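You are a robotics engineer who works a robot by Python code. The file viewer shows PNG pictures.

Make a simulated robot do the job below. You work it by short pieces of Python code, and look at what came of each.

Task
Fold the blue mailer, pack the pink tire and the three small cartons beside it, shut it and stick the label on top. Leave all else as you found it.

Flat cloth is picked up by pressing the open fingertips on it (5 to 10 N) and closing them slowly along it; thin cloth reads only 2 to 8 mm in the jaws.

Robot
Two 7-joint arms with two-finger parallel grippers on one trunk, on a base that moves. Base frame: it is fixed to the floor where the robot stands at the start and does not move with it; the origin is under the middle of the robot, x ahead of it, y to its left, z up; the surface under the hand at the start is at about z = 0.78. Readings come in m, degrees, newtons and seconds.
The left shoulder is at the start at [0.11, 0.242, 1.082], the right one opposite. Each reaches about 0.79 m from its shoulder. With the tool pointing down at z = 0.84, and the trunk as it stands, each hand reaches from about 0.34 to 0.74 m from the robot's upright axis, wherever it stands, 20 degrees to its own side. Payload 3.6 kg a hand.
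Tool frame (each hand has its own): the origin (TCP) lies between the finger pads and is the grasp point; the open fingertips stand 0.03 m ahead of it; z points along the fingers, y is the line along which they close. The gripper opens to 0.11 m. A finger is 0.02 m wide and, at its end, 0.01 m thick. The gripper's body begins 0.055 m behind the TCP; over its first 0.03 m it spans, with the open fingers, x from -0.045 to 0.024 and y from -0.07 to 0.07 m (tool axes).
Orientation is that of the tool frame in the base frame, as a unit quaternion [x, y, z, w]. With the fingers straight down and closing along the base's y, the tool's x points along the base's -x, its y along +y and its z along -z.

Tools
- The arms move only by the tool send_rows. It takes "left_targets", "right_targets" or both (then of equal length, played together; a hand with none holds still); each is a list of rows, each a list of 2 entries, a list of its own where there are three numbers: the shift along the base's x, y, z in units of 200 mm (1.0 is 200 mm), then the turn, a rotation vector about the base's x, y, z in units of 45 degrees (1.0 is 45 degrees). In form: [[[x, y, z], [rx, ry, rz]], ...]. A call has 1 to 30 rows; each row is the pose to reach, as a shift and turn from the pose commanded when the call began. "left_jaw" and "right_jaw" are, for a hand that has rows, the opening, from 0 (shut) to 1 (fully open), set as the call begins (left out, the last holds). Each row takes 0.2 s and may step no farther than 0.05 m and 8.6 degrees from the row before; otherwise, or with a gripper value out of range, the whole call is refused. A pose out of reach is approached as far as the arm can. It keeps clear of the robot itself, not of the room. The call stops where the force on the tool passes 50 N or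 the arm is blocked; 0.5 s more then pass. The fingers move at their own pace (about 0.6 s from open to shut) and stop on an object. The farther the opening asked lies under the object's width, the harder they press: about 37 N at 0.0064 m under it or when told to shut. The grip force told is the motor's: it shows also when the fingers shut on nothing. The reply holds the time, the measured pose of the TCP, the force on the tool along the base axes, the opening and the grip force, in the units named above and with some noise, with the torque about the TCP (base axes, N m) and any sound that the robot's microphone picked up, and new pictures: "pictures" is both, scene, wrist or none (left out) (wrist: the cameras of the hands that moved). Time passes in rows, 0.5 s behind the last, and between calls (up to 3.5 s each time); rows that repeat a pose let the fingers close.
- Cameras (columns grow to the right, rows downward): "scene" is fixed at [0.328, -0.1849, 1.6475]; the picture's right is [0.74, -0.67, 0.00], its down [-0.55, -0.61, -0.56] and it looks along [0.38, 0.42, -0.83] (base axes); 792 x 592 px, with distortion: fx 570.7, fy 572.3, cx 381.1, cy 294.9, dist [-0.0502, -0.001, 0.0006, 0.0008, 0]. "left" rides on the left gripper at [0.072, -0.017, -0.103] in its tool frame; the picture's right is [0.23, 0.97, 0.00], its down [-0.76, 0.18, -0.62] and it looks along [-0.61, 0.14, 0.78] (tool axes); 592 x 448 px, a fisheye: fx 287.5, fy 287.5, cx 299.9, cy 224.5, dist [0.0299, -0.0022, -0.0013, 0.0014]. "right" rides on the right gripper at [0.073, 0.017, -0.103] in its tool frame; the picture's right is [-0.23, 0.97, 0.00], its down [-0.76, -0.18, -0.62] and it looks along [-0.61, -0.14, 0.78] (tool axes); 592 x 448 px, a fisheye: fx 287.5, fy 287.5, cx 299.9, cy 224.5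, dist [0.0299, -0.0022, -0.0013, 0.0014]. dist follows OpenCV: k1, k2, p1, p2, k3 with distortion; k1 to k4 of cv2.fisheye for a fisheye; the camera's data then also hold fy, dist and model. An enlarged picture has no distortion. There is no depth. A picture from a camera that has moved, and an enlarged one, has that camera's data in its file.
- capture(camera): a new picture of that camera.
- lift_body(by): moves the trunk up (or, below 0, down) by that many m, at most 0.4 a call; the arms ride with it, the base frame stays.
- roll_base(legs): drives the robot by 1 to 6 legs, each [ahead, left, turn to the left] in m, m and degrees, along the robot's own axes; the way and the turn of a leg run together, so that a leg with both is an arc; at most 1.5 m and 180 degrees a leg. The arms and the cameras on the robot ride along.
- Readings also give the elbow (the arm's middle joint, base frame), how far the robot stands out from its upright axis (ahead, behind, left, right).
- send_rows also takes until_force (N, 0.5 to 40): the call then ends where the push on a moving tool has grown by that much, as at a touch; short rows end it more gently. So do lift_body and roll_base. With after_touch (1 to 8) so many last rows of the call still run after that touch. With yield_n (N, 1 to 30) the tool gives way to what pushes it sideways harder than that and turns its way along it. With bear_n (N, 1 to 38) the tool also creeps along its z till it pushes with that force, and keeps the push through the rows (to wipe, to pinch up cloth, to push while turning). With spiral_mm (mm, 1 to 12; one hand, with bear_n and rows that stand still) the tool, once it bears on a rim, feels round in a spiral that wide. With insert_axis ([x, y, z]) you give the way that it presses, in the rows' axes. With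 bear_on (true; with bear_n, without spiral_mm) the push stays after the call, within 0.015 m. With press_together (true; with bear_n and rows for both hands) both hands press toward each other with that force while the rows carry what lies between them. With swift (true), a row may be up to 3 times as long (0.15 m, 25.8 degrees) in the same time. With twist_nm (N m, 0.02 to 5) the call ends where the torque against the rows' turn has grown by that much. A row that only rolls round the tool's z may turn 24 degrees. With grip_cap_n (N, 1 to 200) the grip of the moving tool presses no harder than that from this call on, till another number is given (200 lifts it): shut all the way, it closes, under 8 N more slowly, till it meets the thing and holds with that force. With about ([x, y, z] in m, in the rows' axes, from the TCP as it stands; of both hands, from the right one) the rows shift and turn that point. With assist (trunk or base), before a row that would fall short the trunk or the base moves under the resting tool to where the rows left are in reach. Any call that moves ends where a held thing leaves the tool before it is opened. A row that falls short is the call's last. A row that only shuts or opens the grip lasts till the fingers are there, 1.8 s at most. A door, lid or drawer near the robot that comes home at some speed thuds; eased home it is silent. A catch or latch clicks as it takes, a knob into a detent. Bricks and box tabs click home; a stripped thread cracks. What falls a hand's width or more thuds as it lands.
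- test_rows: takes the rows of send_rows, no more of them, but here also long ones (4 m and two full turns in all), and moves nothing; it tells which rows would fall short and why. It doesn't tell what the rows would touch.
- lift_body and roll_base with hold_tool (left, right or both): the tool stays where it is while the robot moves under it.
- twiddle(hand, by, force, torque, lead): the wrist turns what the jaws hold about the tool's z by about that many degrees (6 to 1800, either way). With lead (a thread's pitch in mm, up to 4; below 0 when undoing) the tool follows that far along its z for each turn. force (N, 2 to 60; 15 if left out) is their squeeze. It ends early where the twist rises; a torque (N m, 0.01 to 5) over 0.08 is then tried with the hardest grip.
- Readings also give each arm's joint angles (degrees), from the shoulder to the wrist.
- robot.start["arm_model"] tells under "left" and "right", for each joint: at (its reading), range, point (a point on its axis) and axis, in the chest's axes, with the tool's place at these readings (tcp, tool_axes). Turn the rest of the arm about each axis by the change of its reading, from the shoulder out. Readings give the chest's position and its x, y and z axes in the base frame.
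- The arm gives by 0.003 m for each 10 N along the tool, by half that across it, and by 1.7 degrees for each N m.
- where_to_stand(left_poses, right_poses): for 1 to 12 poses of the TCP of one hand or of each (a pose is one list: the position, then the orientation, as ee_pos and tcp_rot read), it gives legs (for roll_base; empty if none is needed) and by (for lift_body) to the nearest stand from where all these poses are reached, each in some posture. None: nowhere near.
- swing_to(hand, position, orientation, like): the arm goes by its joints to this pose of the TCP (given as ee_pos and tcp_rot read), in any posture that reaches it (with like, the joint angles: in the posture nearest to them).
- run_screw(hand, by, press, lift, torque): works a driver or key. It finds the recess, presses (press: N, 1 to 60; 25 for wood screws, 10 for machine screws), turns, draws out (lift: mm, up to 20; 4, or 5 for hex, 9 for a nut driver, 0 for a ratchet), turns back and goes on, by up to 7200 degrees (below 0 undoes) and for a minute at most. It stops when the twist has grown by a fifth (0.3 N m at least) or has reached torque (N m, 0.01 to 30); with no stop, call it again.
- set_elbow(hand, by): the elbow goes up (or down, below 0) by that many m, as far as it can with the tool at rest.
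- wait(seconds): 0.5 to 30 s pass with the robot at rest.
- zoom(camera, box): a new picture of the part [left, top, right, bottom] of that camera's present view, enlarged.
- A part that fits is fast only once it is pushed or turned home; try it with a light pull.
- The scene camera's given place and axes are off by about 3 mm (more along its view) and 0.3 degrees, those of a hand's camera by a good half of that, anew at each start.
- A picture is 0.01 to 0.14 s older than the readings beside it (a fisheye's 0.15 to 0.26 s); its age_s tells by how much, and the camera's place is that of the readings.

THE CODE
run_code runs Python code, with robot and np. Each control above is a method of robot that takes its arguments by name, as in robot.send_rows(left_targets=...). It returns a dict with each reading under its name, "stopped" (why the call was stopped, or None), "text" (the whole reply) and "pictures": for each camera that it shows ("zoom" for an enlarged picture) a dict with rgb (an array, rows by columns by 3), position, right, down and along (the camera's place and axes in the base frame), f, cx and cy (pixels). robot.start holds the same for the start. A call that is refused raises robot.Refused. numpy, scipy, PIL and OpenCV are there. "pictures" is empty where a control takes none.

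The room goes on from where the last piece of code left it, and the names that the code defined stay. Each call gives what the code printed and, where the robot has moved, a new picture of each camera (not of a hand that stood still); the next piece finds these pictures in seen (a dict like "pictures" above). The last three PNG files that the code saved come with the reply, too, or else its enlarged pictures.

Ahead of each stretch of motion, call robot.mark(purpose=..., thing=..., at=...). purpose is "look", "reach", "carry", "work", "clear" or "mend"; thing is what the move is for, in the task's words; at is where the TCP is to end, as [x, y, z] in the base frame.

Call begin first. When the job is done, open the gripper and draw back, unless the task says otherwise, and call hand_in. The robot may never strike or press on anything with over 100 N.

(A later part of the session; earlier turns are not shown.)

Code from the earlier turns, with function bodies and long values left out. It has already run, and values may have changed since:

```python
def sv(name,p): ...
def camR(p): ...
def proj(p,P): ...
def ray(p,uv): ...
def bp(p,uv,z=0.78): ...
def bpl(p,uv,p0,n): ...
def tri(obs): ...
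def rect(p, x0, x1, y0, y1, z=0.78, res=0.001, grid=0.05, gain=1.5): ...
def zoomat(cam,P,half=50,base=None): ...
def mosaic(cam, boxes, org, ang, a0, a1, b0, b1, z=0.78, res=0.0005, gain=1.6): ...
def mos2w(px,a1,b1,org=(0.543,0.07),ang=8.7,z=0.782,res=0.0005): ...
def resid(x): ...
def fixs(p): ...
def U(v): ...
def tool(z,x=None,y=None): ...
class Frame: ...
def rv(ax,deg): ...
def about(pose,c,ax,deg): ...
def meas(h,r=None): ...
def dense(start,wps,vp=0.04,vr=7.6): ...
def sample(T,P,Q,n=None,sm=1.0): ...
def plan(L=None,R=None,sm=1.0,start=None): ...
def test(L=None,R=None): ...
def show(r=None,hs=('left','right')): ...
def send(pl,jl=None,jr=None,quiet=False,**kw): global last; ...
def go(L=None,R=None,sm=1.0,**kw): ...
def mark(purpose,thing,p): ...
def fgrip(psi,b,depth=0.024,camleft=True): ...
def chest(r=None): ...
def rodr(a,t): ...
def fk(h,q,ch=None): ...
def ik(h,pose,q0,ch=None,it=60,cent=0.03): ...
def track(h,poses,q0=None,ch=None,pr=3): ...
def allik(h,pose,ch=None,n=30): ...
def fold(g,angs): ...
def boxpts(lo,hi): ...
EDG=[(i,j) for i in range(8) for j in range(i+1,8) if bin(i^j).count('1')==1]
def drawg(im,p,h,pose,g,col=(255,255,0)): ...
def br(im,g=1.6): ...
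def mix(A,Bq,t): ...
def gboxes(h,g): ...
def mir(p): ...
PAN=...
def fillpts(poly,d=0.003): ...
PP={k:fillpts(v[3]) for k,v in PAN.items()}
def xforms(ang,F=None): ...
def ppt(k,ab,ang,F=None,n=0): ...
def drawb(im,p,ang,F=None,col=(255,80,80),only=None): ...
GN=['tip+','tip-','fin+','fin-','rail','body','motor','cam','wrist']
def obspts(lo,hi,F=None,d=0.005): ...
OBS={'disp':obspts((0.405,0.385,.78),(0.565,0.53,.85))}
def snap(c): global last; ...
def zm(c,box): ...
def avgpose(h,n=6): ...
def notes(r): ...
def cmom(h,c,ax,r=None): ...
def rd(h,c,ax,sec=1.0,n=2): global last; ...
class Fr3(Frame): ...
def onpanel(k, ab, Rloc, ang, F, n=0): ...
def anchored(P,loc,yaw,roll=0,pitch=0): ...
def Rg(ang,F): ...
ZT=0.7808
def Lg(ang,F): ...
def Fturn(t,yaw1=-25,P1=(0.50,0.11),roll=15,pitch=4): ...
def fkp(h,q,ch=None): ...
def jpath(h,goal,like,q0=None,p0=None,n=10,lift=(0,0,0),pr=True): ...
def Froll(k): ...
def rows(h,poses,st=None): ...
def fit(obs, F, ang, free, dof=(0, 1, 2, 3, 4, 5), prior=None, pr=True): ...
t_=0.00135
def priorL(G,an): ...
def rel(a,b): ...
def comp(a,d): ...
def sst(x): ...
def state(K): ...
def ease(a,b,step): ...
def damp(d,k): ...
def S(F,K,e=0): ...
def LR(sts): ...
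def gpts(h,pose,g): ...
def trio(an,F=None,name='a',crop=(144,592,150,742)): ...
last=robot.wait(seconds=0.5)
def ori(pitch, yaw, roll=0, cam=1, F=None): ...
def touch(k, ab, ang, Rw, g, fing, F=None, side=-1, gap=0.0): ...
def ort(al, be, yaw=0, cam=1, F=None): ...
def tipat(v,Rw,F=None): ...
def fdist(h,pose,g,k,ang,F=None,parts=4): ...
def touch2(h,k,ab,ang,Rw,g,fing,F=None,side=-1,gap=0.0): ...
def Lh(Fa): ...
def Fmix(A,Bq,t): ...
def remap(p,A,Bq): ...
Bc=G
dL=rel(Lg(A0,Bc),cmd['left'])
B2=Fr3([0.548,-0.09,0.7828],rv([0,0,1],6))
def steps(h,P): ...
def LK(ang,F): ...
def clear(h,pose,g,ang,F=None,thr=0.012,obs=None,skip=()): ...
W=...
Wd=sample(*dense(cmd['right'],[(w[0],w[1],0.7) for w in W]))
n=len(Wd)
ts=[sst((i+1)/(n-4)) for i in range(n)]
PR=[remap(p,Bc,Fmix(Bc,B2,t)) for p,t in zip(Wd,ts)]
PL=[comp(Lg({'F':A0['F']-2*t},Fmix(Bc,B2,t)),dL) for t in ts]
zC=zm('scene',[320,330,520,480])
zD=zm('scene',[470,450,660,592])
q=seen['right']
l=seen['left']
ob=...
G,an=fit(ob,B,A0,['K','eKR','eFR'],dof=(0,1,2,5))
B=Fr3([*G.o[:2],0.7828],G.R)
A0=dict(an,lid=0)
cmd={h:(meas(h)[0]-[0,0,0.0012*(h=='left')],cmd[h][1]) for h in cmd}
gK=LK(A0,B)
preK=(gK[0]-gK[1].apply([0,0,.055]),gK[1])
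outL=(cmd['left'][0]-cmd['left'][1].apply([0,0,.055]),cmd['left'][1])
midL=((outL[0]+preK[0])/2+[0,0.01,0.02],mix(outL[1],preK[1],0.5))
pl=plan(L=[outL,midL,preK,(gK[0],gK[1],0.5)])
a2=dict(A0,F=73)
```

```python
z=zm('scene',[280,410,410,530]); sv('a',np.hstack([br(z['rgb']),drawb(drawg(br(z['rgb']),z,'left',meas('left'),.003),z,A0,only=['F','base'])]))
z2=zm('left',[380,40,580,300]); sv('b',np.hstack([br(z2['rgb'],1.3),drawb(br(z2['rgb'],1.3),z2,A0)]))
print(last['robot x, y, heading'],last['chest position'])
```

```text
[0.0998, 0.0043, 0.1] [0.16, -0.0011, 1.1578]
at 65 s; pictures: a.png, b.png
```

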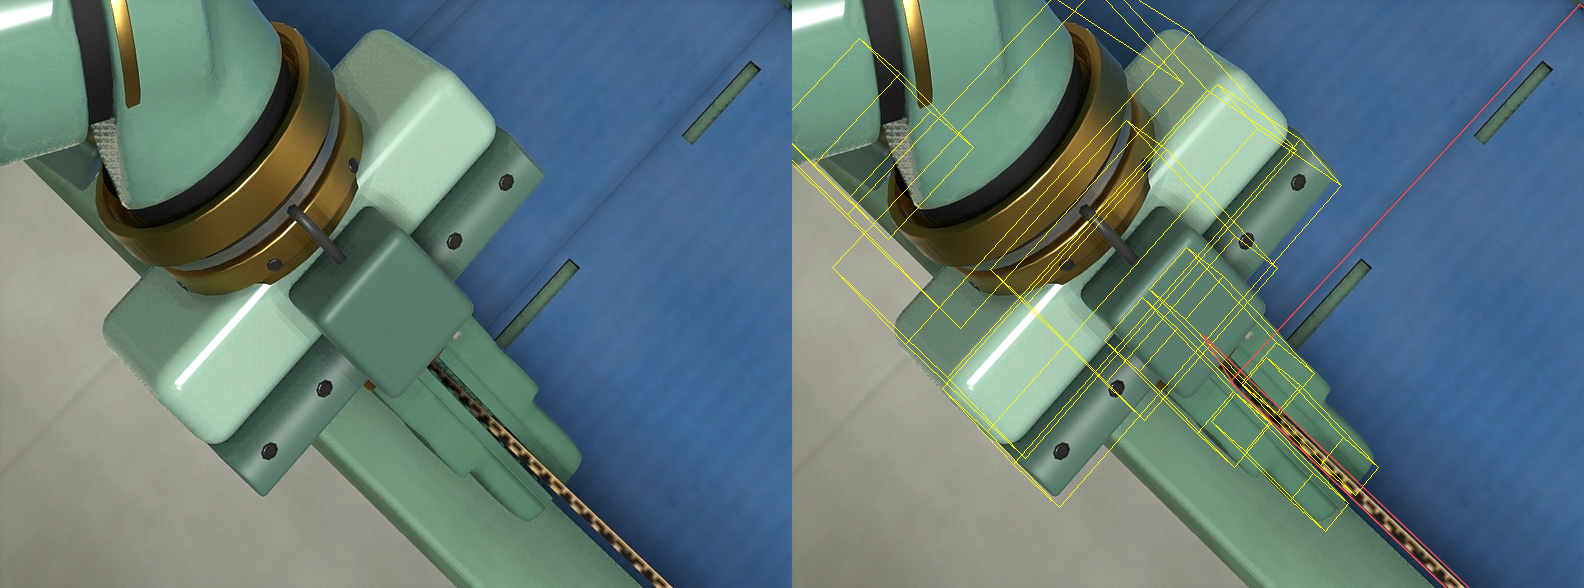

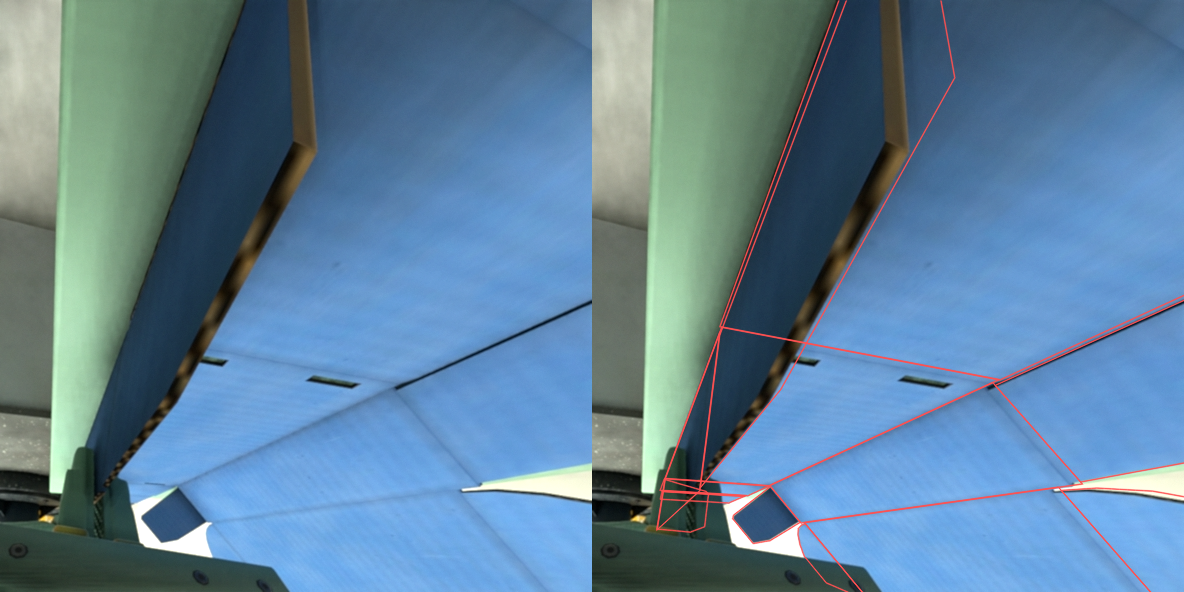

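```python
preK=(gK[0]-gK[1].apply([0,0,.075]),gK[1])
outL=(cmd['left'][0]-cmd['left'][1].apply([0,0,.055])-B.R.apply([0.006,0,0]),cmd['left'][1])
midL=((outL[0]+preK[0])/2+B.R.apply([0.03,0.03,0.02]),mix(outL[1],preK[1],0.6))
pl=plan(L=[(*outL,0.6),midL,(*preK,0.8),(gK[0],gK[1],0.55)])
print(len(pl['left']),[clear('left',p,0.036,a2,thr=.015) for p in pl['left']])
mark('reach','blue mailer, back left ear',gK)
r=send(pl,jl=0.036)
A0['F']=73; trio(A0)
```

```text
15 [{'F': 'tip- 9', 'eFL': 'fin- 13'}, {'F': 'tip- 12'}, {'F': 'tip- 9', 'eFL': 'tip- 11'}, {'eFL': 'tip- 15'}, {}, {}, {}, {}, {}, {}, {}, {}, {}, {}, {'table': 'tip+ 10'}]
  >> left hand out of reach, approached as far as the arm can: row 11 (row 11: the arm is stretched; short by 0.004 m and 1.0 degrees)
left tcp [0.6816 0.1627 0.8636] tipB [0.1383 0.2144 0.0659] F_B [ 0.8 -0.1 -0.4] M_B [0.   0.01 0.03] gap 0.0355 err mm [0. 0. 0.] deg 0.0 q [76.0, 13.8, -53.2, 17.5, 154.4, -126.8, -21.1]
at 68 s; pictures: scene, left, a.png
```

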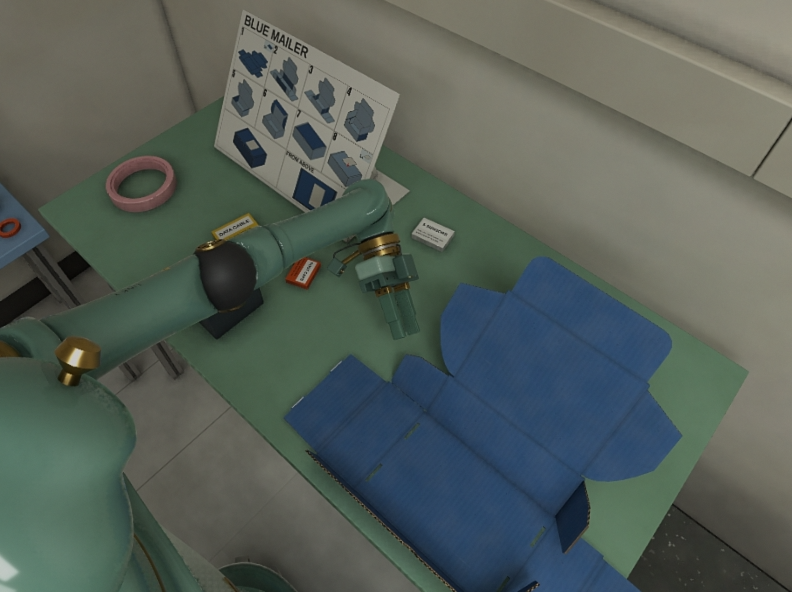

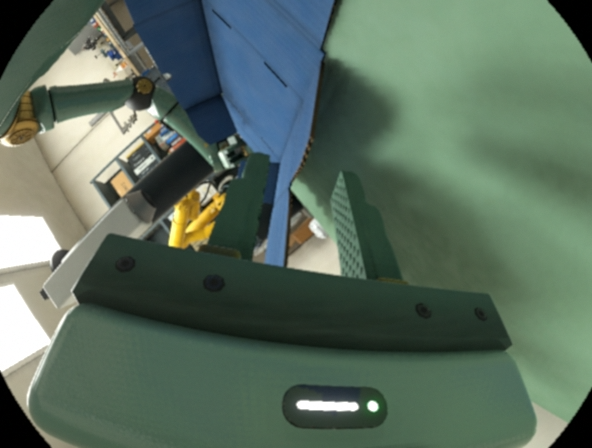

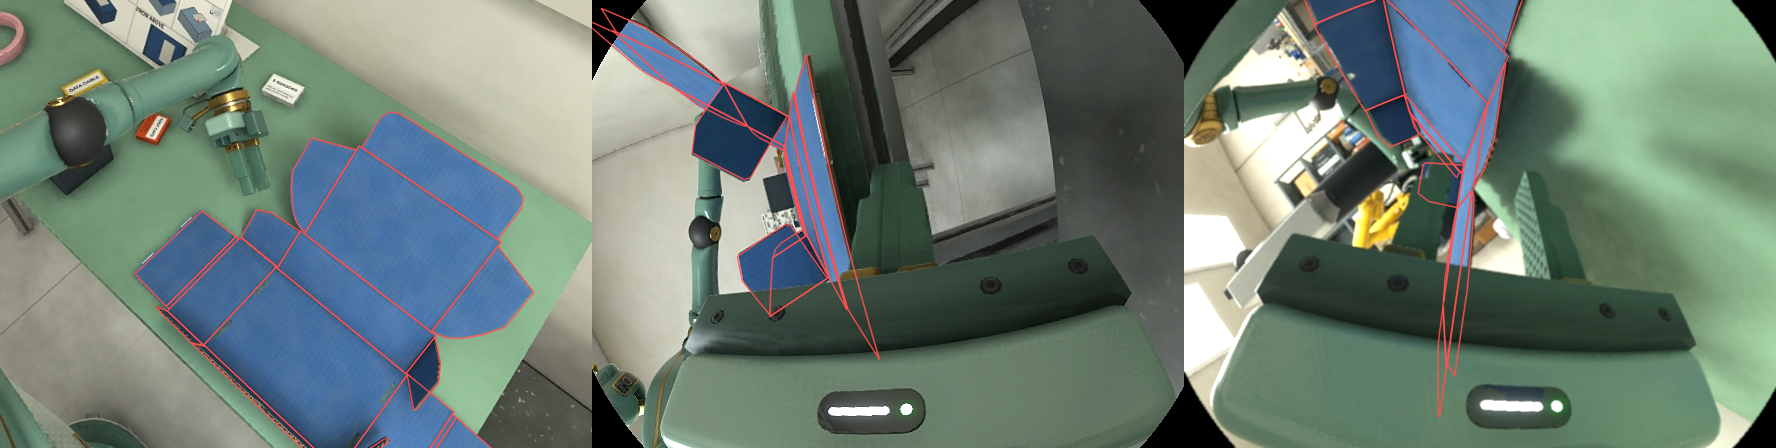

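```python
pl=plan(L=[(gK[0]-gK[1].apply([0,0,.045]),gK[1],0.6),(gK[0],gK[1],0.6)])
print([clear('left',p,0.036,A0,thr=.015) for p in pl['left']]); test(L=pl['left'])
r=send(pl)
```

```text
[{}, {}, {}, {'table': 'tip+ 10'}]
every row is in reach
left tcp [0.6577 0.105  0.8289] tipB [0.1085 0.1593 0.0315] F_B [-0.4  0.2  1. ] M_B [-0.01 -0.01 -0.03] gap 0.0355 err mm [-3.6 -1.2 -0.6] deg 0.5 q [65.4, 12.2, -41.4, 33.0, 139.3, -119.3, -15.9]
at 69 s; pictures: scene, left
```

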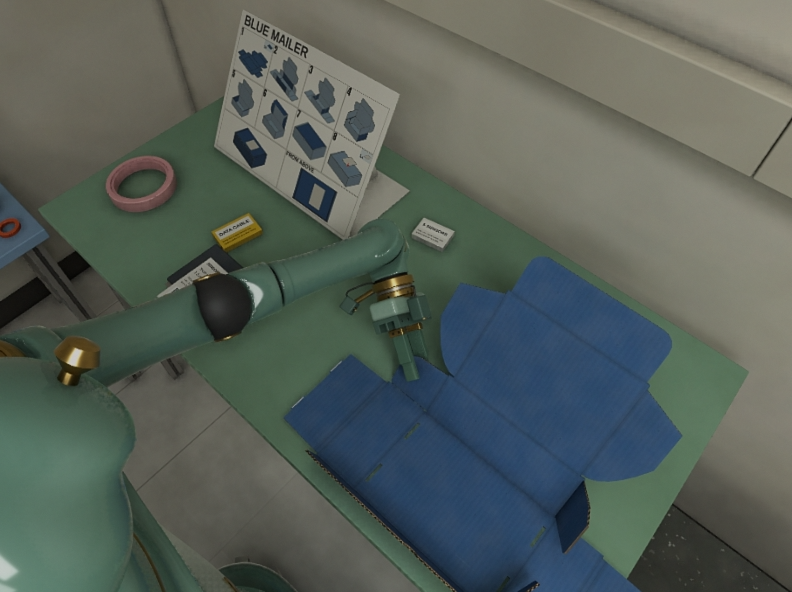

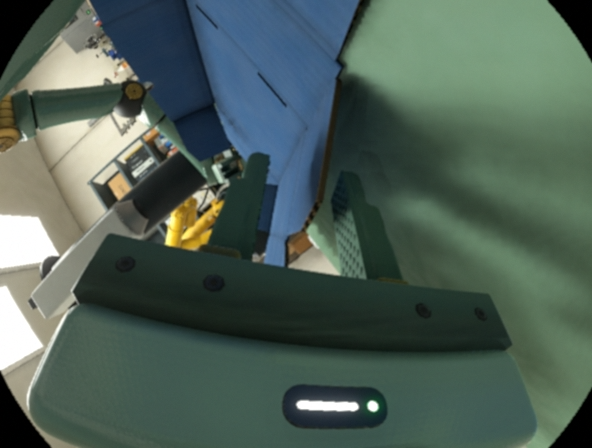

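```python
cmd['left']=meas('left')
r=send({'left':[gK]},quiet=True)
r=send({'left':[gK]},jl=0.0)
dL=rel(gK,meas('left')); print(dL[0],dL[1].as_rotvec(degrees=True))
cmd['right']=(meas('right')[0],cmd['right'][1])
ths=ease(0,88,5.0); PR=[];PL=[];AN=[]
for th in ths:
    K=A0['K']+4*sst(th/60)+(88.5-A0['K']-4)*sst((th-58)/30)
    a2=dict(A0,oR=th,K=K,eKR=max(65,th),eFR=max(71,th)); u=th/88
    p=touch2('right','iR',(0.012,-0.268+0.008*u),a2,ort(25+3*u,62-37*u**1.3),0,-1); PR.append(p); PL.append(LK(a2,B)); AN.append(a2)
p0=touch2('right','iR',(0.012,-0.268),dict(A0,oR=0),ort(25,62),0,-1)
PR=[p0]+PR; PL=[gK]+PL; AN=[A0]+AN
print(len(PR),steps('right',PR),steps('left',PL))
for p,l_,a2 in list(zip(PR,PL,AN))[::2]+[(PR[-1],PL[-1],AN[-1])]: print(round(a2.get('oR',0)),round(a2['K']),B.inv(p[0]+p[1].apply([0,0,.03])),clear('right',p,0,a2,thr=.02))
r=test(L=PL,R=PR)
```

```text
left tcp [0.6609 0.1061 0.8306] tipB [0.1119 0.1599 0.0333] F_B [0.8 0.2 0. ] M_B [-0.05  0.02  0.03] gap 0.0021 err mm [-0.4 -0.1  1.1] deg 0.2 q [66.5, 11.4, -41.1, 30.3, 139.4, -119.8, -17.3]
[-0.0005 -0.001  -0.0003] [ 0.1819 -0.0089  0.1322]
20 (np.float64(0.015), np.float64(2.6)) (np.float64(0.009), np.float64(8.6))
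0 49 [ 0.012  -0.2703 -0.0212] {'iR': 'tip- 1', 'table': 'tip- 20'}
7 49 [ 0.012  -0.2705 -0.0006] {'iR': 'tip- 1'}
17 50 [ 0.012  -0.2664  0.0258] {'iR': 'tip- 1'}
27 51 [ 0.012  -0.2577  0.0507] {'iR': 'tip- 1'}
37 52 [ 0.012  -0.2448  0.0732] {'iR': 'tip- 1'}
46 52 [ 0.012  -0.2289  0.0922] {'iR': 'tip- 1'}
56 53 [ 0.012  -0.2114  0.1071] {'iR': 'tip- 1'}
66 59 [ 0.012  -0.1916  0.1188] {'iR': 'tip- 1'}
76 76 [ 0.012  -0.1702  0.127 ] {'iR': 'tip- 1'}
86 88 [ 0.012  -0.1477  0.1315] {'iR': 'tip- 1'}
88 88 [ 0.012 -0.142  0.132] {'iR': 'tip- 1'}
every row is in reach
at 70 s; pictures: scene, left
```

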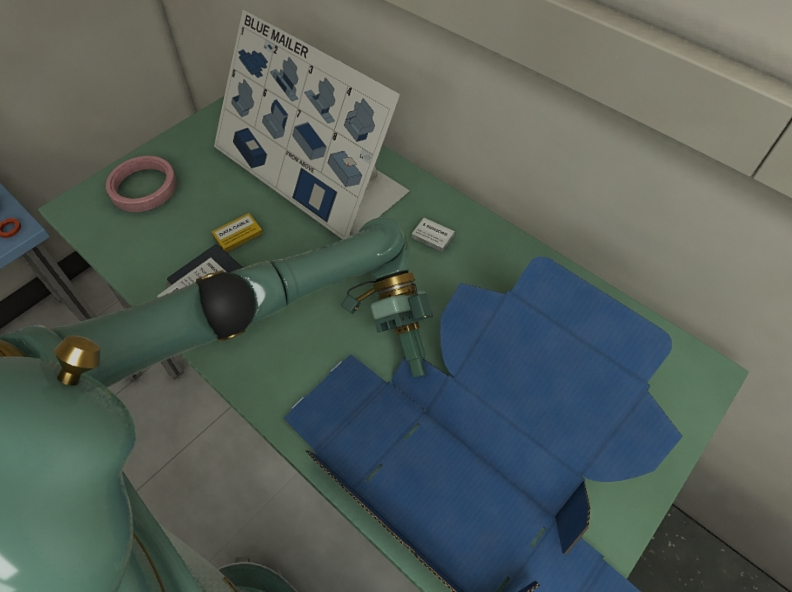

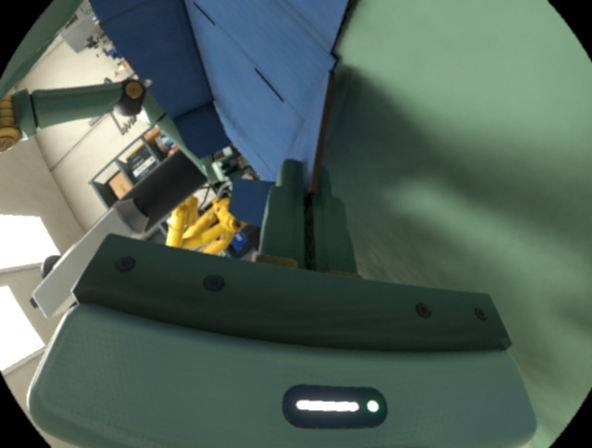

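```python
PR=[];PL=[];AN=[]
for th in ths:
    K=A0['K']+(64-A0['K'])*sst(th/22+0.1)+(88.5-64)*sst((th-58)/30)
    a2=dict(A0,oR=th,K=K,eKR=max(65,th),eFR=max(71,th)); u=th/88
    p=touch2('right','iR',(0.012,-0.268+0.008*u),a2,ort(25+3*u,62-37*u**1.3),0,-1); PR.append(p); PL.append(LK(a2,B)); AN.append(a2)
PR=[p0]+PR; PL=[LK(dict(A0,K=A0['K']+1),B)]+PL
print(steps('right',PR),steps('left',PL))
mark('work','blue mailer, right side wall',PR[-1])
r=send({'left':PL,'right':PR}); A1=AN[-1]
trio(A1)
```

```text
(np.float64(0.015), np.float64(2.6)) (np.float64(0.006), np.float64(5.9))
left tcp [0.6224 0.1029 0.8487] tipB [0.0856 0.1601 0.0469] F_B [ 0.9 -0.7  3. ] M_B [-0.16  0.01  0.08] gap 0.0021 err mm [0.  0.3 3.9] deg 0.8 q [42.3, 27.2, -32.4, 88.5, 107.4, -88.8, -30.2]
right tcp [ 0.5643 -0.2428  0.9412] tipB [ 0.0102 -0.1443  0.1344] F_B [-0.3 -0.5  0.9] M_B [-0.05  0.02 -0.03] gap 0.0 err mm [-1.5 -2.5  2.3] deg 0.2 q [27.7, 46.9, -11.5, 127.4, 94.4, -101.9, -106.7]
at 75 s; pictures: scene, right, left, a.png
```

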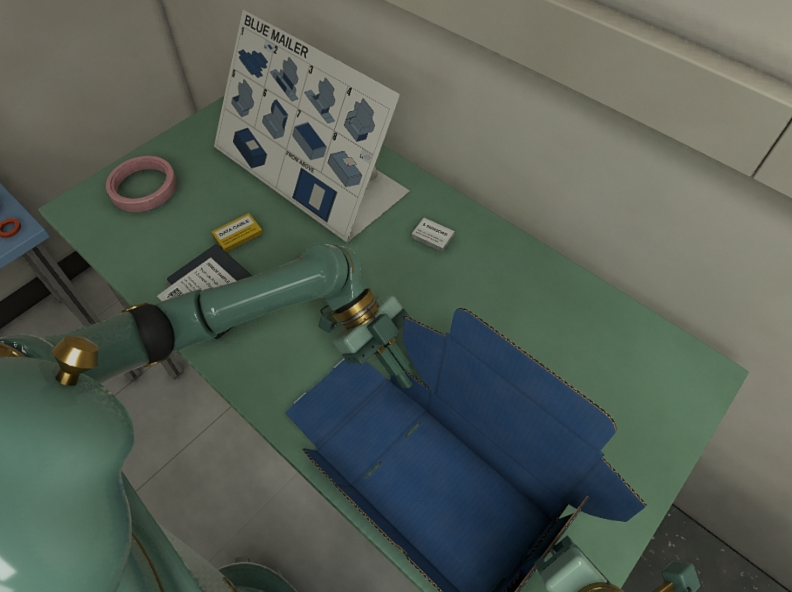

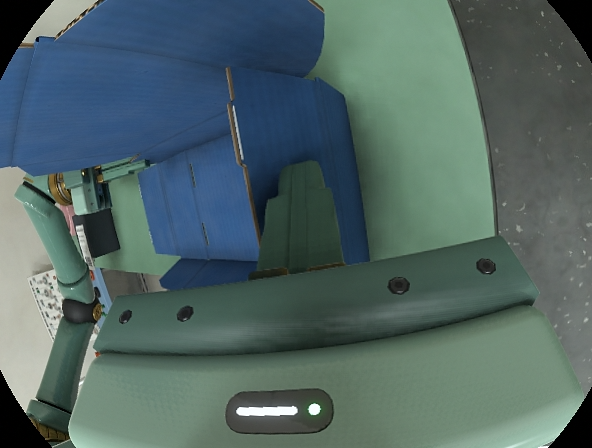

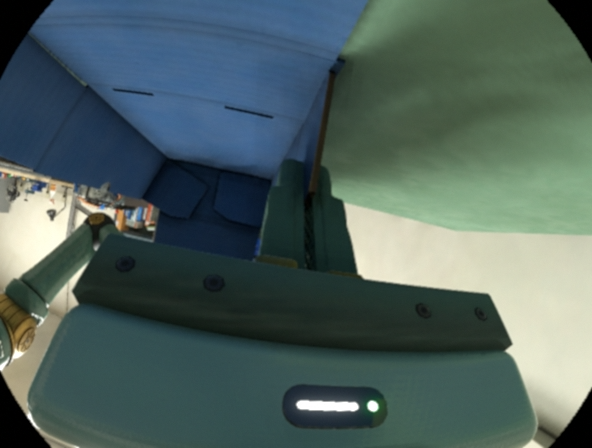

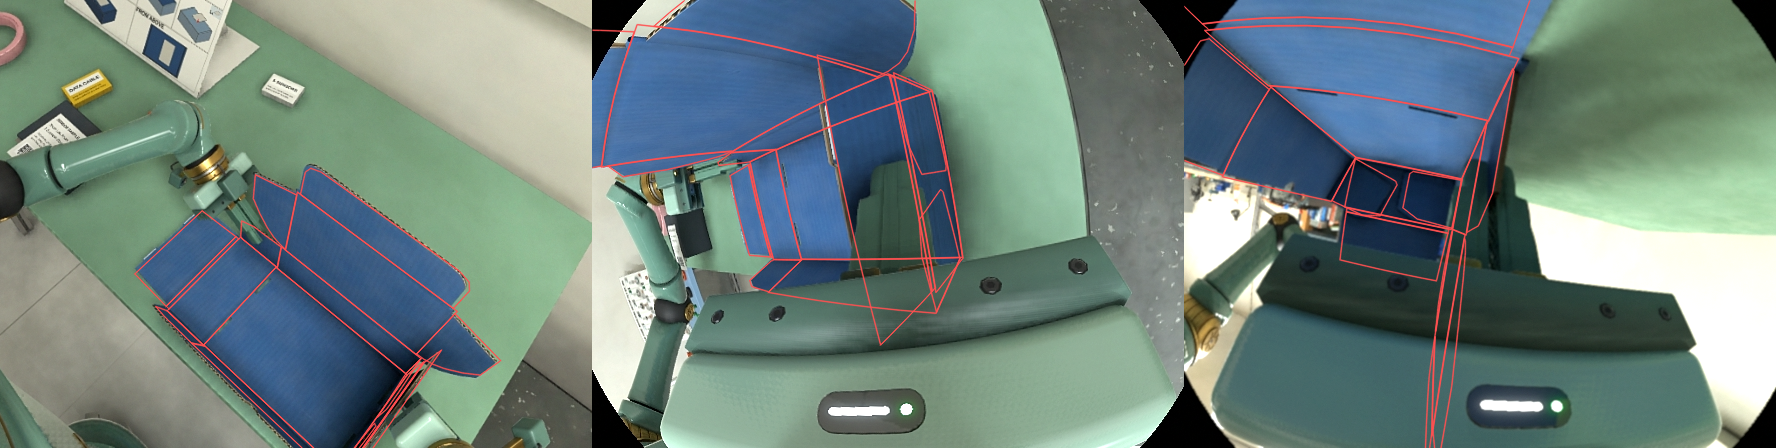

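```python
zL=zm('left',[120,130,290,270]); zR=zm('right',[200,40,400,280]); zS=zm('scene',[480,470,650,592])
sv('a',np.hstack([br(zL['rgb'],2.6),drawb(br(zL['rgb'],2.6),zL,A1)])); sv('b',np.hstack([br(zR['rgb'],1.6),drawb(br(zR['rgb'],1.6),zR,A1)])); sv('c',br(zS['rgb'],2.4))
```

```text
at 75 s; pictures: a.png, b.png, c.png
```

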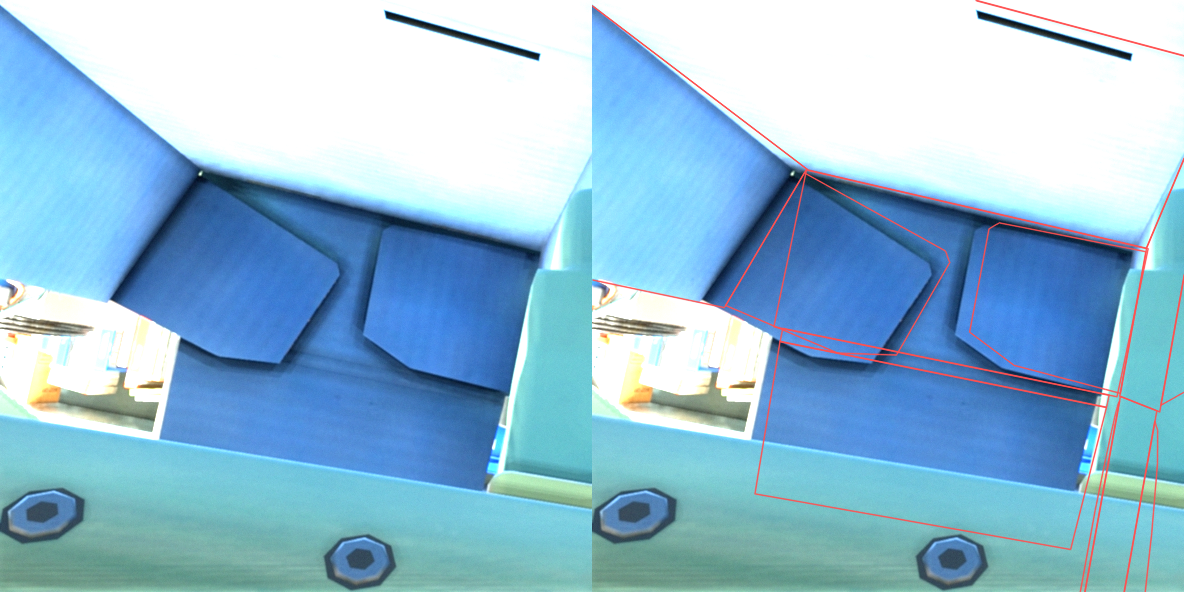

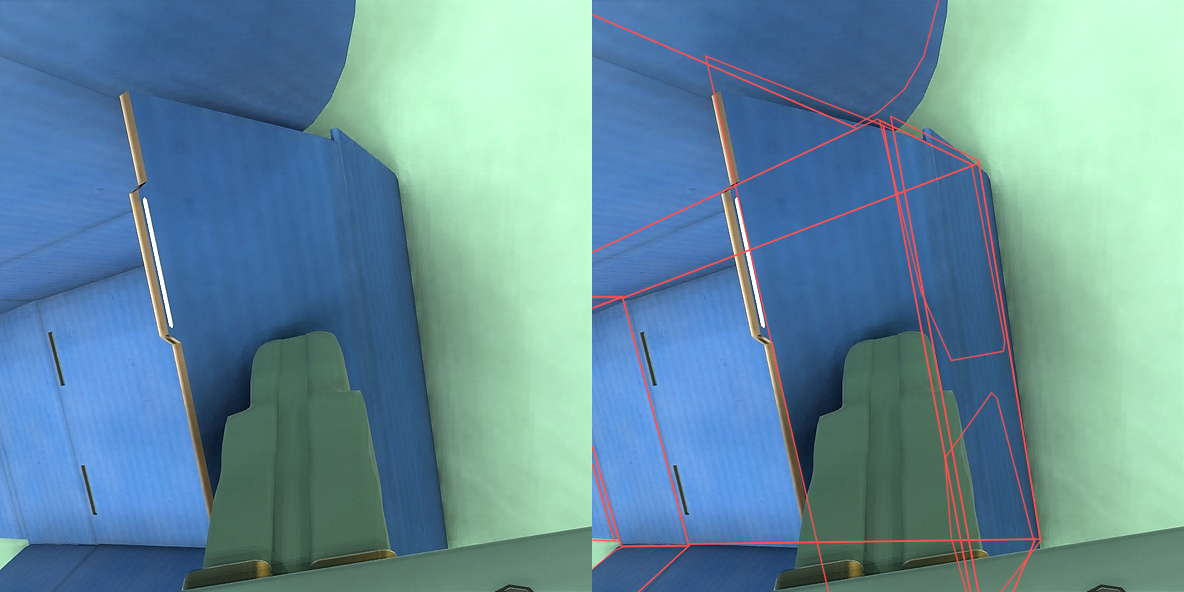

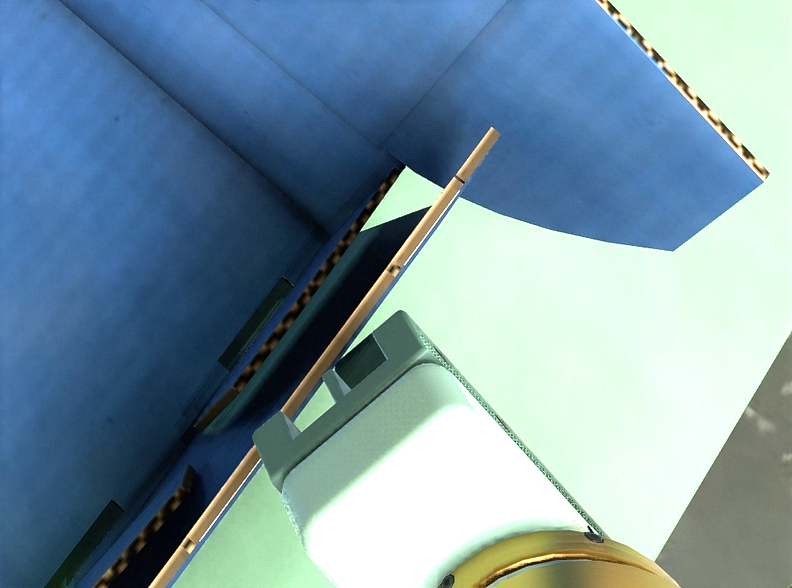

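```python
p=fixs(seen['scene'])
ob=[(zR,'iR',(.078,-.286),(125,93)),(zR,'oR',(.0852,-.2038),(334,129)),(zR,'base',(.0843,-.1255,-t_),(398,178)),(zR,'base',(.0443,.1193,t_),(57,360)),(zR,'base',(-.0443,.1193,t_),(88.5,490)),
(zS,'iR',(.078,-.286),(496,131)),(zS,'K',(.162,-.123),(401,167)),(zS,'dR',(.296,-.1835),(767,179)),(zS,'eFR',(-.1435,-.2025),(190,468)),(zS,'base',(.0443,-.1193,t_),(256,324)),
(zL,'base',(-.0843,-.124),(201,174)),(zL,'eFR',(-.0905,-.2025),(339,272)),(zL,'eFR',(-.1435,-.2025),(280,364)),(zL,'F',(-.1617,-.123),(108,301)),(zL,'eKR',(.1435,-.2025),(364,335)),(zL,'base',(.0443,.1193,t_),(460,35),.002),
(p,'iL',(.078,.286),(351,355),.002),(p,'iL',(-.078,.286),(286,412),.002),(p,'base',(.0443,.1193),(413,429),.002)]
G,an=fit(ob,B,dict(A1,sR=10,iR=10),['F','K','oR','sR','iR','eFR','eKR'],prior=lambda G,an:[(an['sR']-an['iR'])/5,(G.o[2]-.7825)/.002]); print(B.o,B.yaw)
```

```text
o [ 0.5502 -0.0872  0.7828] ypr [ 4.  -1.1  0.5] {'F': 70.4, 'K': 88.5, 'eKR': 86.7, 'lid': 0.0, 'eFR': 89.0, 'oR': 79.1, 'sR': 8.4, 'iR': 8.6} res [2.1 2.1 2.8 1.7 1.7 0.2 1.2 0.  3.6 1.2 1.9 1.4 1.7 2.7 0.7 1.5 2.2 3.4 2.2]
[ 0.5537 -0.0876  0.7828] 5.30538308318684
at 75 s; pictures: none, as the robot has not moved
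```

```python
B=Fr3([*G.o[:2],0.7835],rv([0,0,1],4.0)); A1=dict(an); cmd['right']=(meas('right')[0],cmd['right'][1])
def side(th,phi,s='R',A=None): return dict(A or A1,**{'o'+s:th,'s'+s:phi/2,'i'+s:phi/2})
W=[touch2('right','iR',(0.012,-0.2103-d),side(th,ph),ort(28,be),0,-1) for th,ph,d,be in((86,18,0.04,19),(90,32,0.032,11))]
gj=0.07
W2=[touch2('right','iR',(0.012,-0.2103-d),side(th,ph),ort(28,be),gj,-1) for th,ph,d,be in((90,55,0.04,7),(90,70,0.04,4),(90,85,0.04,2),(90,100,0.04,0))]
for p,g_ in [(p,0) for p in W]+[(p,gj) for p in W2]: print(B.inv(p[0]+p[1].apply([0,0,.03])),clear('right',p,g_,side(90,100),skip=('iR',),thr=.025))
test(R=W+W2)
mark('work','blue mailer, right inner wall',W2[-1])
r=go(R=[(*p,0.4) for p in W])
r=go(R=[(*p,0.4) for p in W2],jr=gj); show(hs=['left'])
A2=side(90,100); zL=zm('left',[120,130,290,270]); q=snap('right')
sv('a',np.hstack([br(zL['rgb'],2.0),drawb(br(zL['rgb'],2.0),zL,A2)])); sv('b',drawb(br(q['rgb'],1.4),q,A2))
```

```text
[ 0.012  -0.133   0.1236] {}
[ 0.012  -0.118   0.1147] {}
[ 0.012  -0.1339  0.1085] {}
[ 0.012  -0.1265  0.1011] {}
[ 0.012  -0.1218  0.0913] {}
[ 0.012  -0.12    0.0821] {}
every row is in reach
right tcp [ 0.5564 -0.2117  0.9256] tipB [ 0.0115 -0.1197  0.116 ] F_B [ 0.  -2.5  3.5] M_B [-0.07 -0.04  0.01] gap 0.0 err mm [-0.3 -1.7  1.4] deg 0.3 q [36.6, 42.9, -28.0, 131.9, 84.6, -117.2, -90.8]
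right tcp [ 0.5568 -0.2079  0.9007] tipB [ 0.0126 -0.1205  0.0909] F_B [-0.6 -5.8 20.1] M_B [ 0.64 -0.13 -0.03] gap 0.0691 err mm [0. 0. 0.] deg 0.0 q [38.1, 40.2, -36.6, 131.2, 76.5, -124.1, -87.7]
left tcp [0.621  0.1025 0.8485] tipB [0.0839 0.1614 0.0456] F_B [2.3 1.3 6. ] M_B [ 0.32 -0.04  0.06] gap 0.0021 err mm [-1.4 -0.1  3.7] deg 0.4 q [42.5, 27.3, -32.7, 88.7, 106.8, -89.0, -29.6]
at 77 s; pictures: scene, right, a.png, b.png
```

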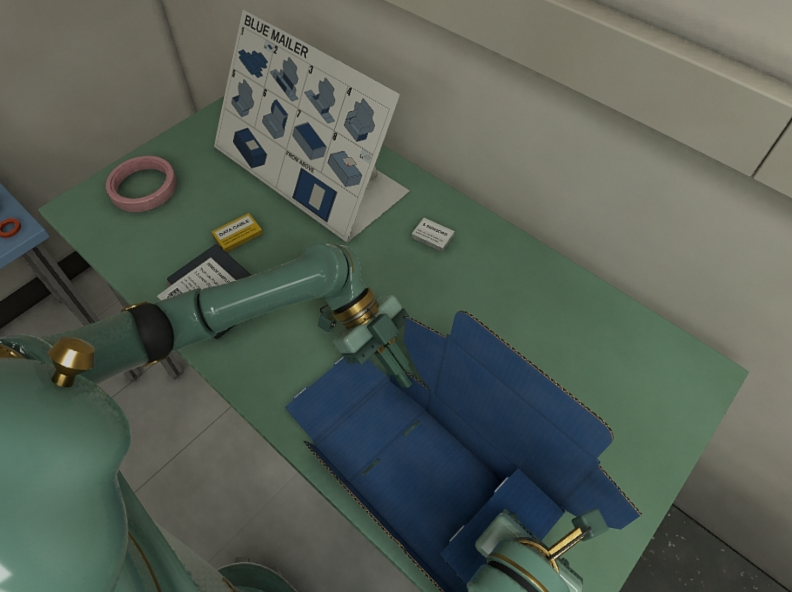

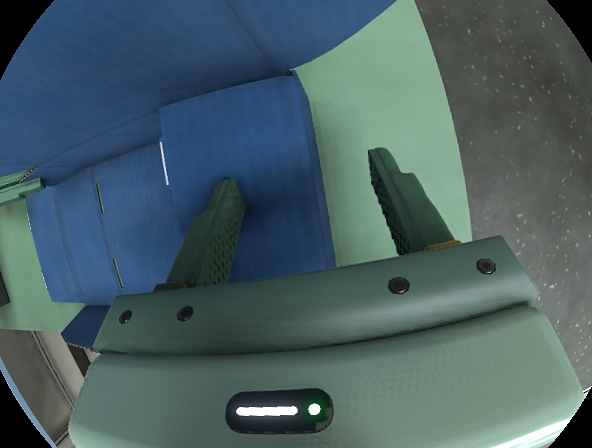

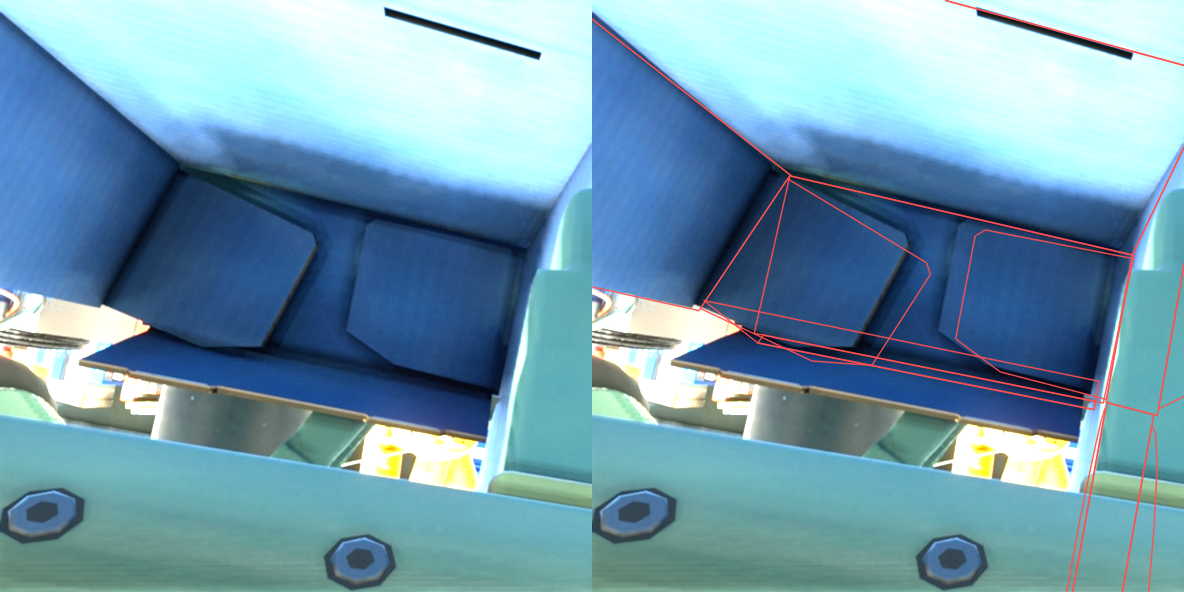

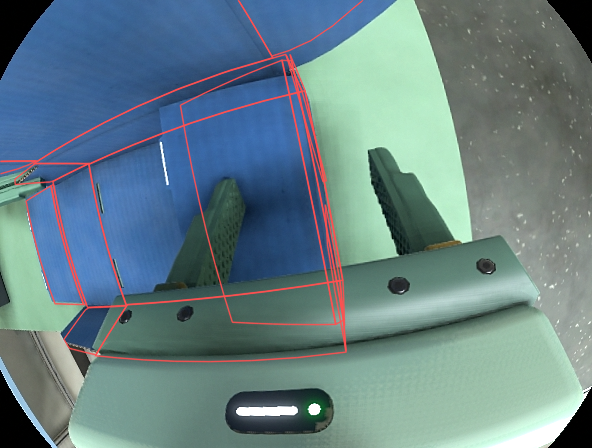

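```python
z1=zm('left',[135,175,215,245]); z2=zm('left',[205,175,285,255]); z3=zm('right',[250,40,340,130]); z4=zm('scene',[420,460,580,592])
sv('a',np.hstack([br(z1['rgb'],3.0),br(z2['rgb'],3.0)])); sv('b',br(z3['rgb'],1.8)); sv('c',br(z4['rgb'],2.4))
```

```text
at 77 s; pictures: a.png, b.png, c.png
```

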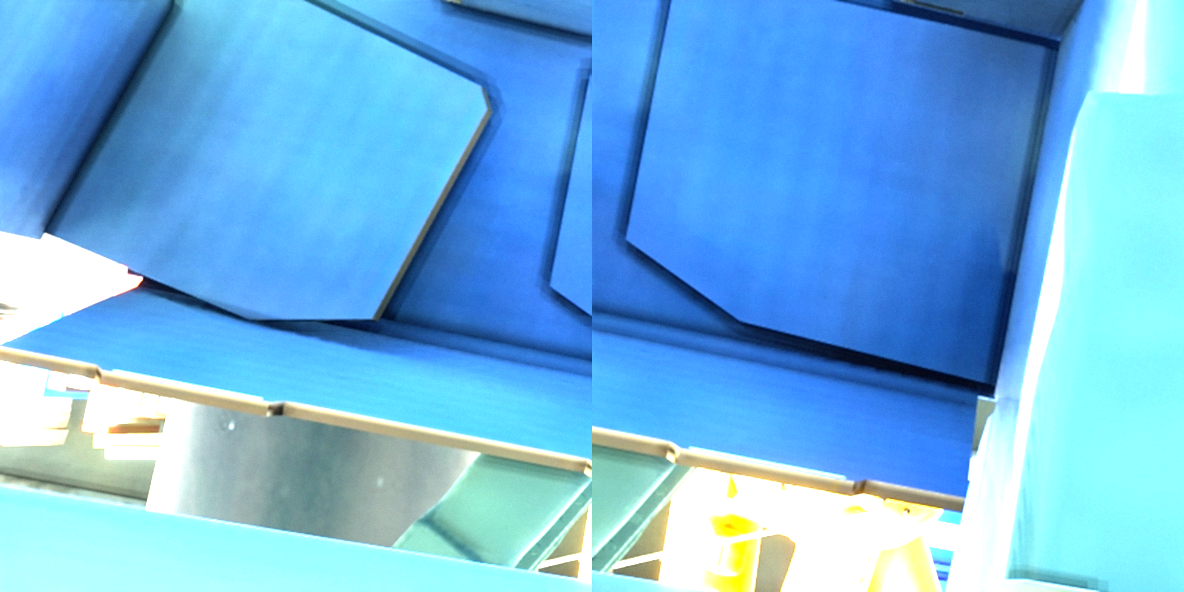

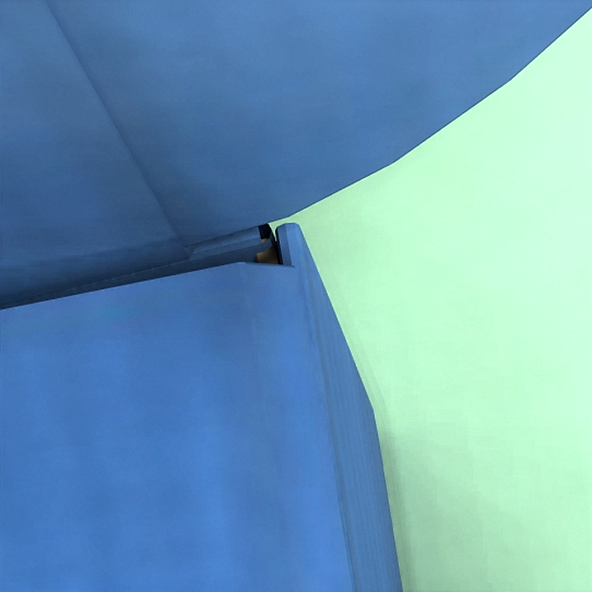

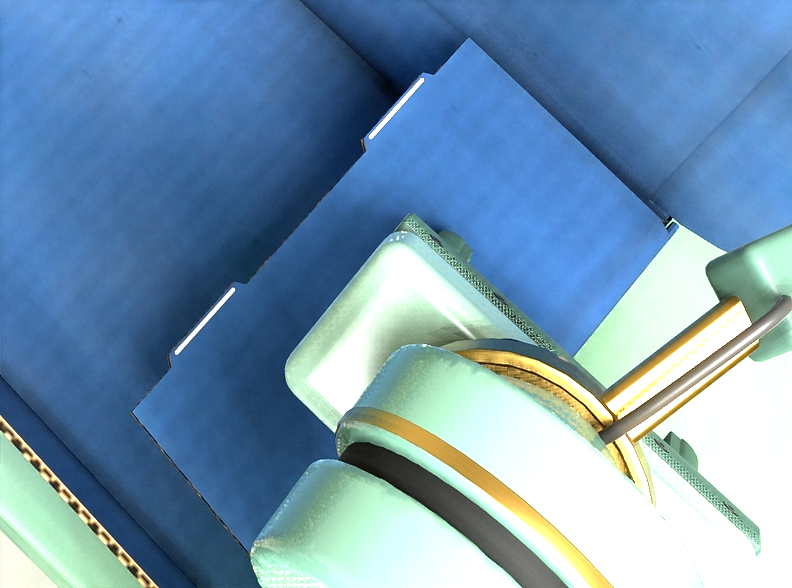

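```python
q=seen['right']; p=fixs(seen['scene'])
ob=[(z4,'iR',(.078,-.286,-t_),(469,38)),(z4,'iR',(-.078,-.286,-t_),(132,413)),(z3,'oR',(.0852,-.2038),(288,227)),(z3,'base',(.0843,-.1255,-t_),(374,410)),(q,'iR',(.078,-.286),(160,108)),(q,'base',(.0443,.1193,t_),(100,198)),(q,'base',(-.0443,.1193,t_),(118,273)),
(zL,'base',(-.0843,-.124),(180,166)),(zL,'eFR',(-.0905,-.2025),(317,243)),(zL,'eFR',(-.1435,-.2025),(264,347)),(zL,'F',(-.1617,-.123),(102,306)),(zL,'eKR',(.1435,-.2025),(347,329)),(zL,'iR',(-.078,-.286),(81,362)),(zL,'base',(.0443,.1193,t_),(460,33),.002),
(p,'iL',(.078,.286),(350,355),.002),(p,'iL',(-.078,.286),(285,408),.002),(p,'base',(.0443,.1193),(411,428),.002),(p,'eFL',(-.1435,.2025),(305,442),.002)]
G,an=fit(ob,B,side(90,80),['F','K','oR','sR','iR','eFR','eKR'],prior=lambda G,an:[(an['sR']-an['iR'])/15,(G.o[2]-.7825)/.002])
Bm=Fr3([*G.o[:2],0.7828],rv([0,0,1],G.yaw)); pm=meas('right'); print('pusher',Bm.inv(pm[0]+pm[1].apply([0,-.04,.03])))
```

```text
o [ 0.5457 -0.0855  0.7807] ypr [2.3 0.2 0.9] {'F': 74.8, 'K': 88.1, 'eKR': 94.9, 'lid': 0.0, 'eFR': 105.5, 'oR': 92.6, 'sR': 45.7, 'iR': 31.5} res [1.1 2.1 3.  1.9 1.4 1.3 1.4 0.8 0.2 1.  1.7 0.5 1.6 1.5 4.9 3.  3.  1.3]
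pusher [ 0.0196 -0.082   0.0923]
at 77 s; pictures: none, as the robot has not moved
```

```python
B=Bm; A1=dict(an,F=72,eFR=85,eKR=90,K=88.5)
true_cmd=W2[-1]; cmd['right']=(true_cmd[0]+[0,-0.001,0.002],true_cmd[1])
g2=0.11
W=[(cmd['right'][0]+[0,0,0.02],cmd['right'][1],0.5)]
for th,ph,d,aa,o in((86,55,0.042,0.016,ort(22,10,-10)),(74,46,0.042,0.012,ort(8,22,-32)),(60,42,0.042,0.0,ort(-6,30,-55)),(50,38,0.042,-0.035,ort(-14,34,-70))):
    p=touch2('right','iR',(aa,-0.2103-d),side(th,ph),o,gj,-1); W.append((*p,0.7)); print(B.inv(p[0]+p[1].apply([0,-gj/2-.005,.03])),B.inv(p[0]+p[1].apply([0,gj/2+.005,.03])),clear('right',p,gj,side(th,ph),thr=.02))
test(R=W)
mark('mend','blue mailer, right inner wall',W[-1])
r=go(R=W); show(hs=['left'])
trio(side(60,40))
```

```text
[ 0.016  -0.1005  0.1164] [ 0.0023 -0.1781  0.1025] {'iR': 'tip- 1'}
[ 0.012  -0.1327  0.1224] [-0.0273 -0.1956  0.0924] {'iR': 'tip- 1'}
[ 0.     -0.1669  0.1174] [-0.0568 -0.2066  0.0774] {'iR': 'tip- 1'}
[-0.035  -0.191   0.1076] [-0.0973 -0.2137  0.0629] {'iR': 'tip- 1'}
every row is in reach
right tcp [ 0.4749 -0.2998  0.8926] tipB [-0.0664 -0.1989  0.0857] F_B [-0.  -0.5  0.4] M_B [-0.01 -0.03  0.  ] gap 0.0696 err mm [-0.5  3.4  0.4] deg 0.2 q [-8.3, 47.0, 15.9, 135.8, 95.2, -93.4, -62.0]
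left tcp [0.6219 0.1043 0.8487] tipB [0.0845 0.1635 0.0467] F_B [0.3 1.9 4.1] M_B [0.   0.06 0.03] gap 0.0021 err mm [-0.5  1.7  3.9] deg 0.3 q [42.4, 27.3, -32.6, 88.6, 107.4, -89.0, -29.9]
at 81 s; pictures: scene, right, a.png
```

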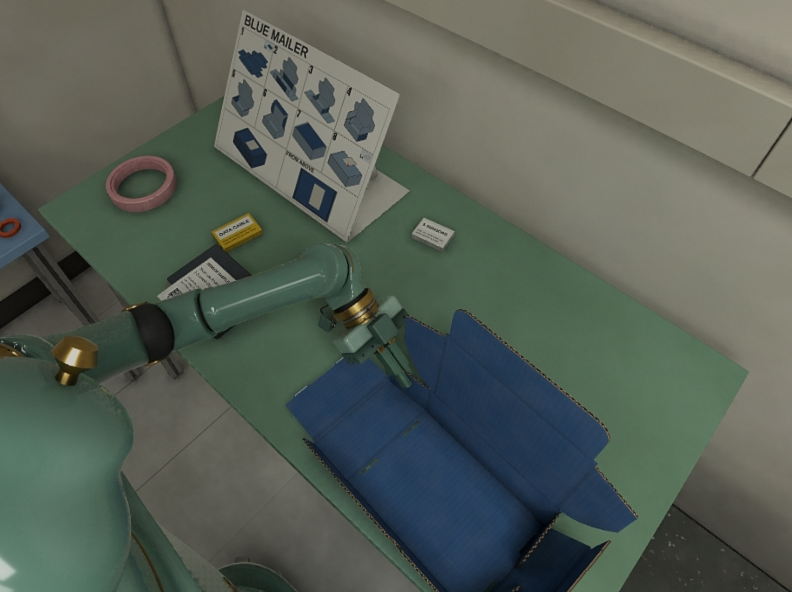

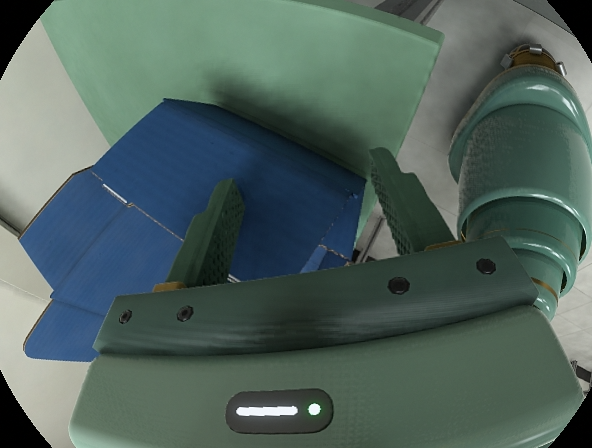

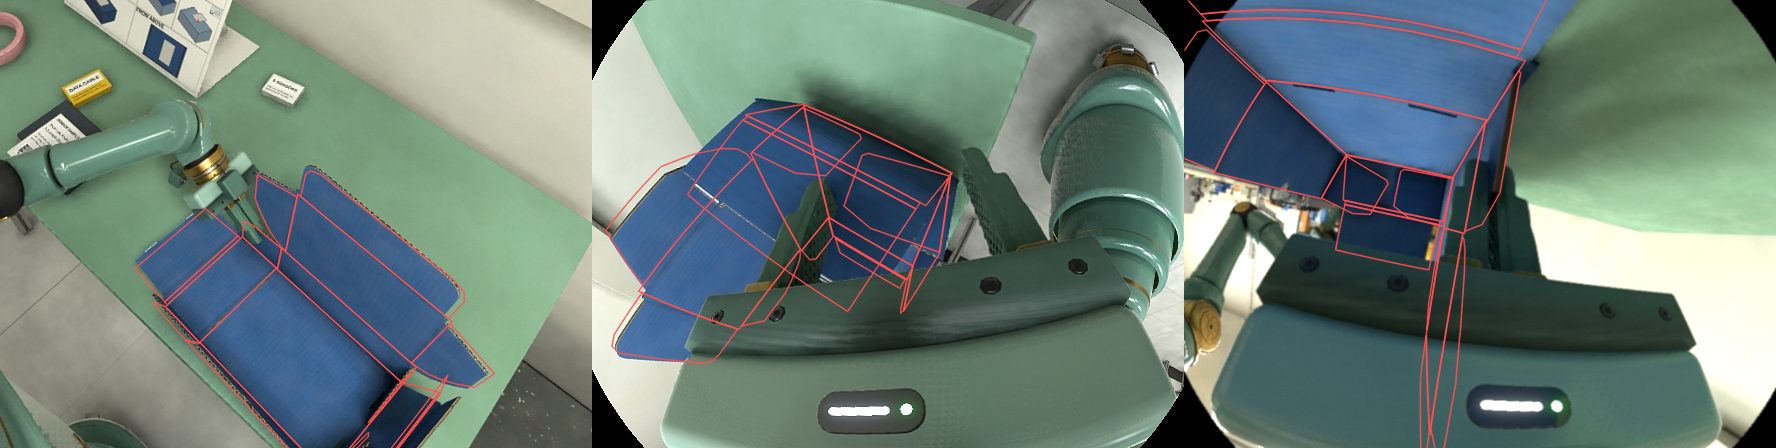

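```python
zL=zm('left',[120,130,290,270]); zR=zm('right',[70,70,390,330]); zS=zm('scene',[470,470,650,592])
sv('a',br(zL['rgb'],2.2)); sv('b',br(zR['rgb'],1.8)); sv('c',br(zS['rgb'],2.4))
```

```text
at 81 s; pictures: a.png, b.png, c.png
```

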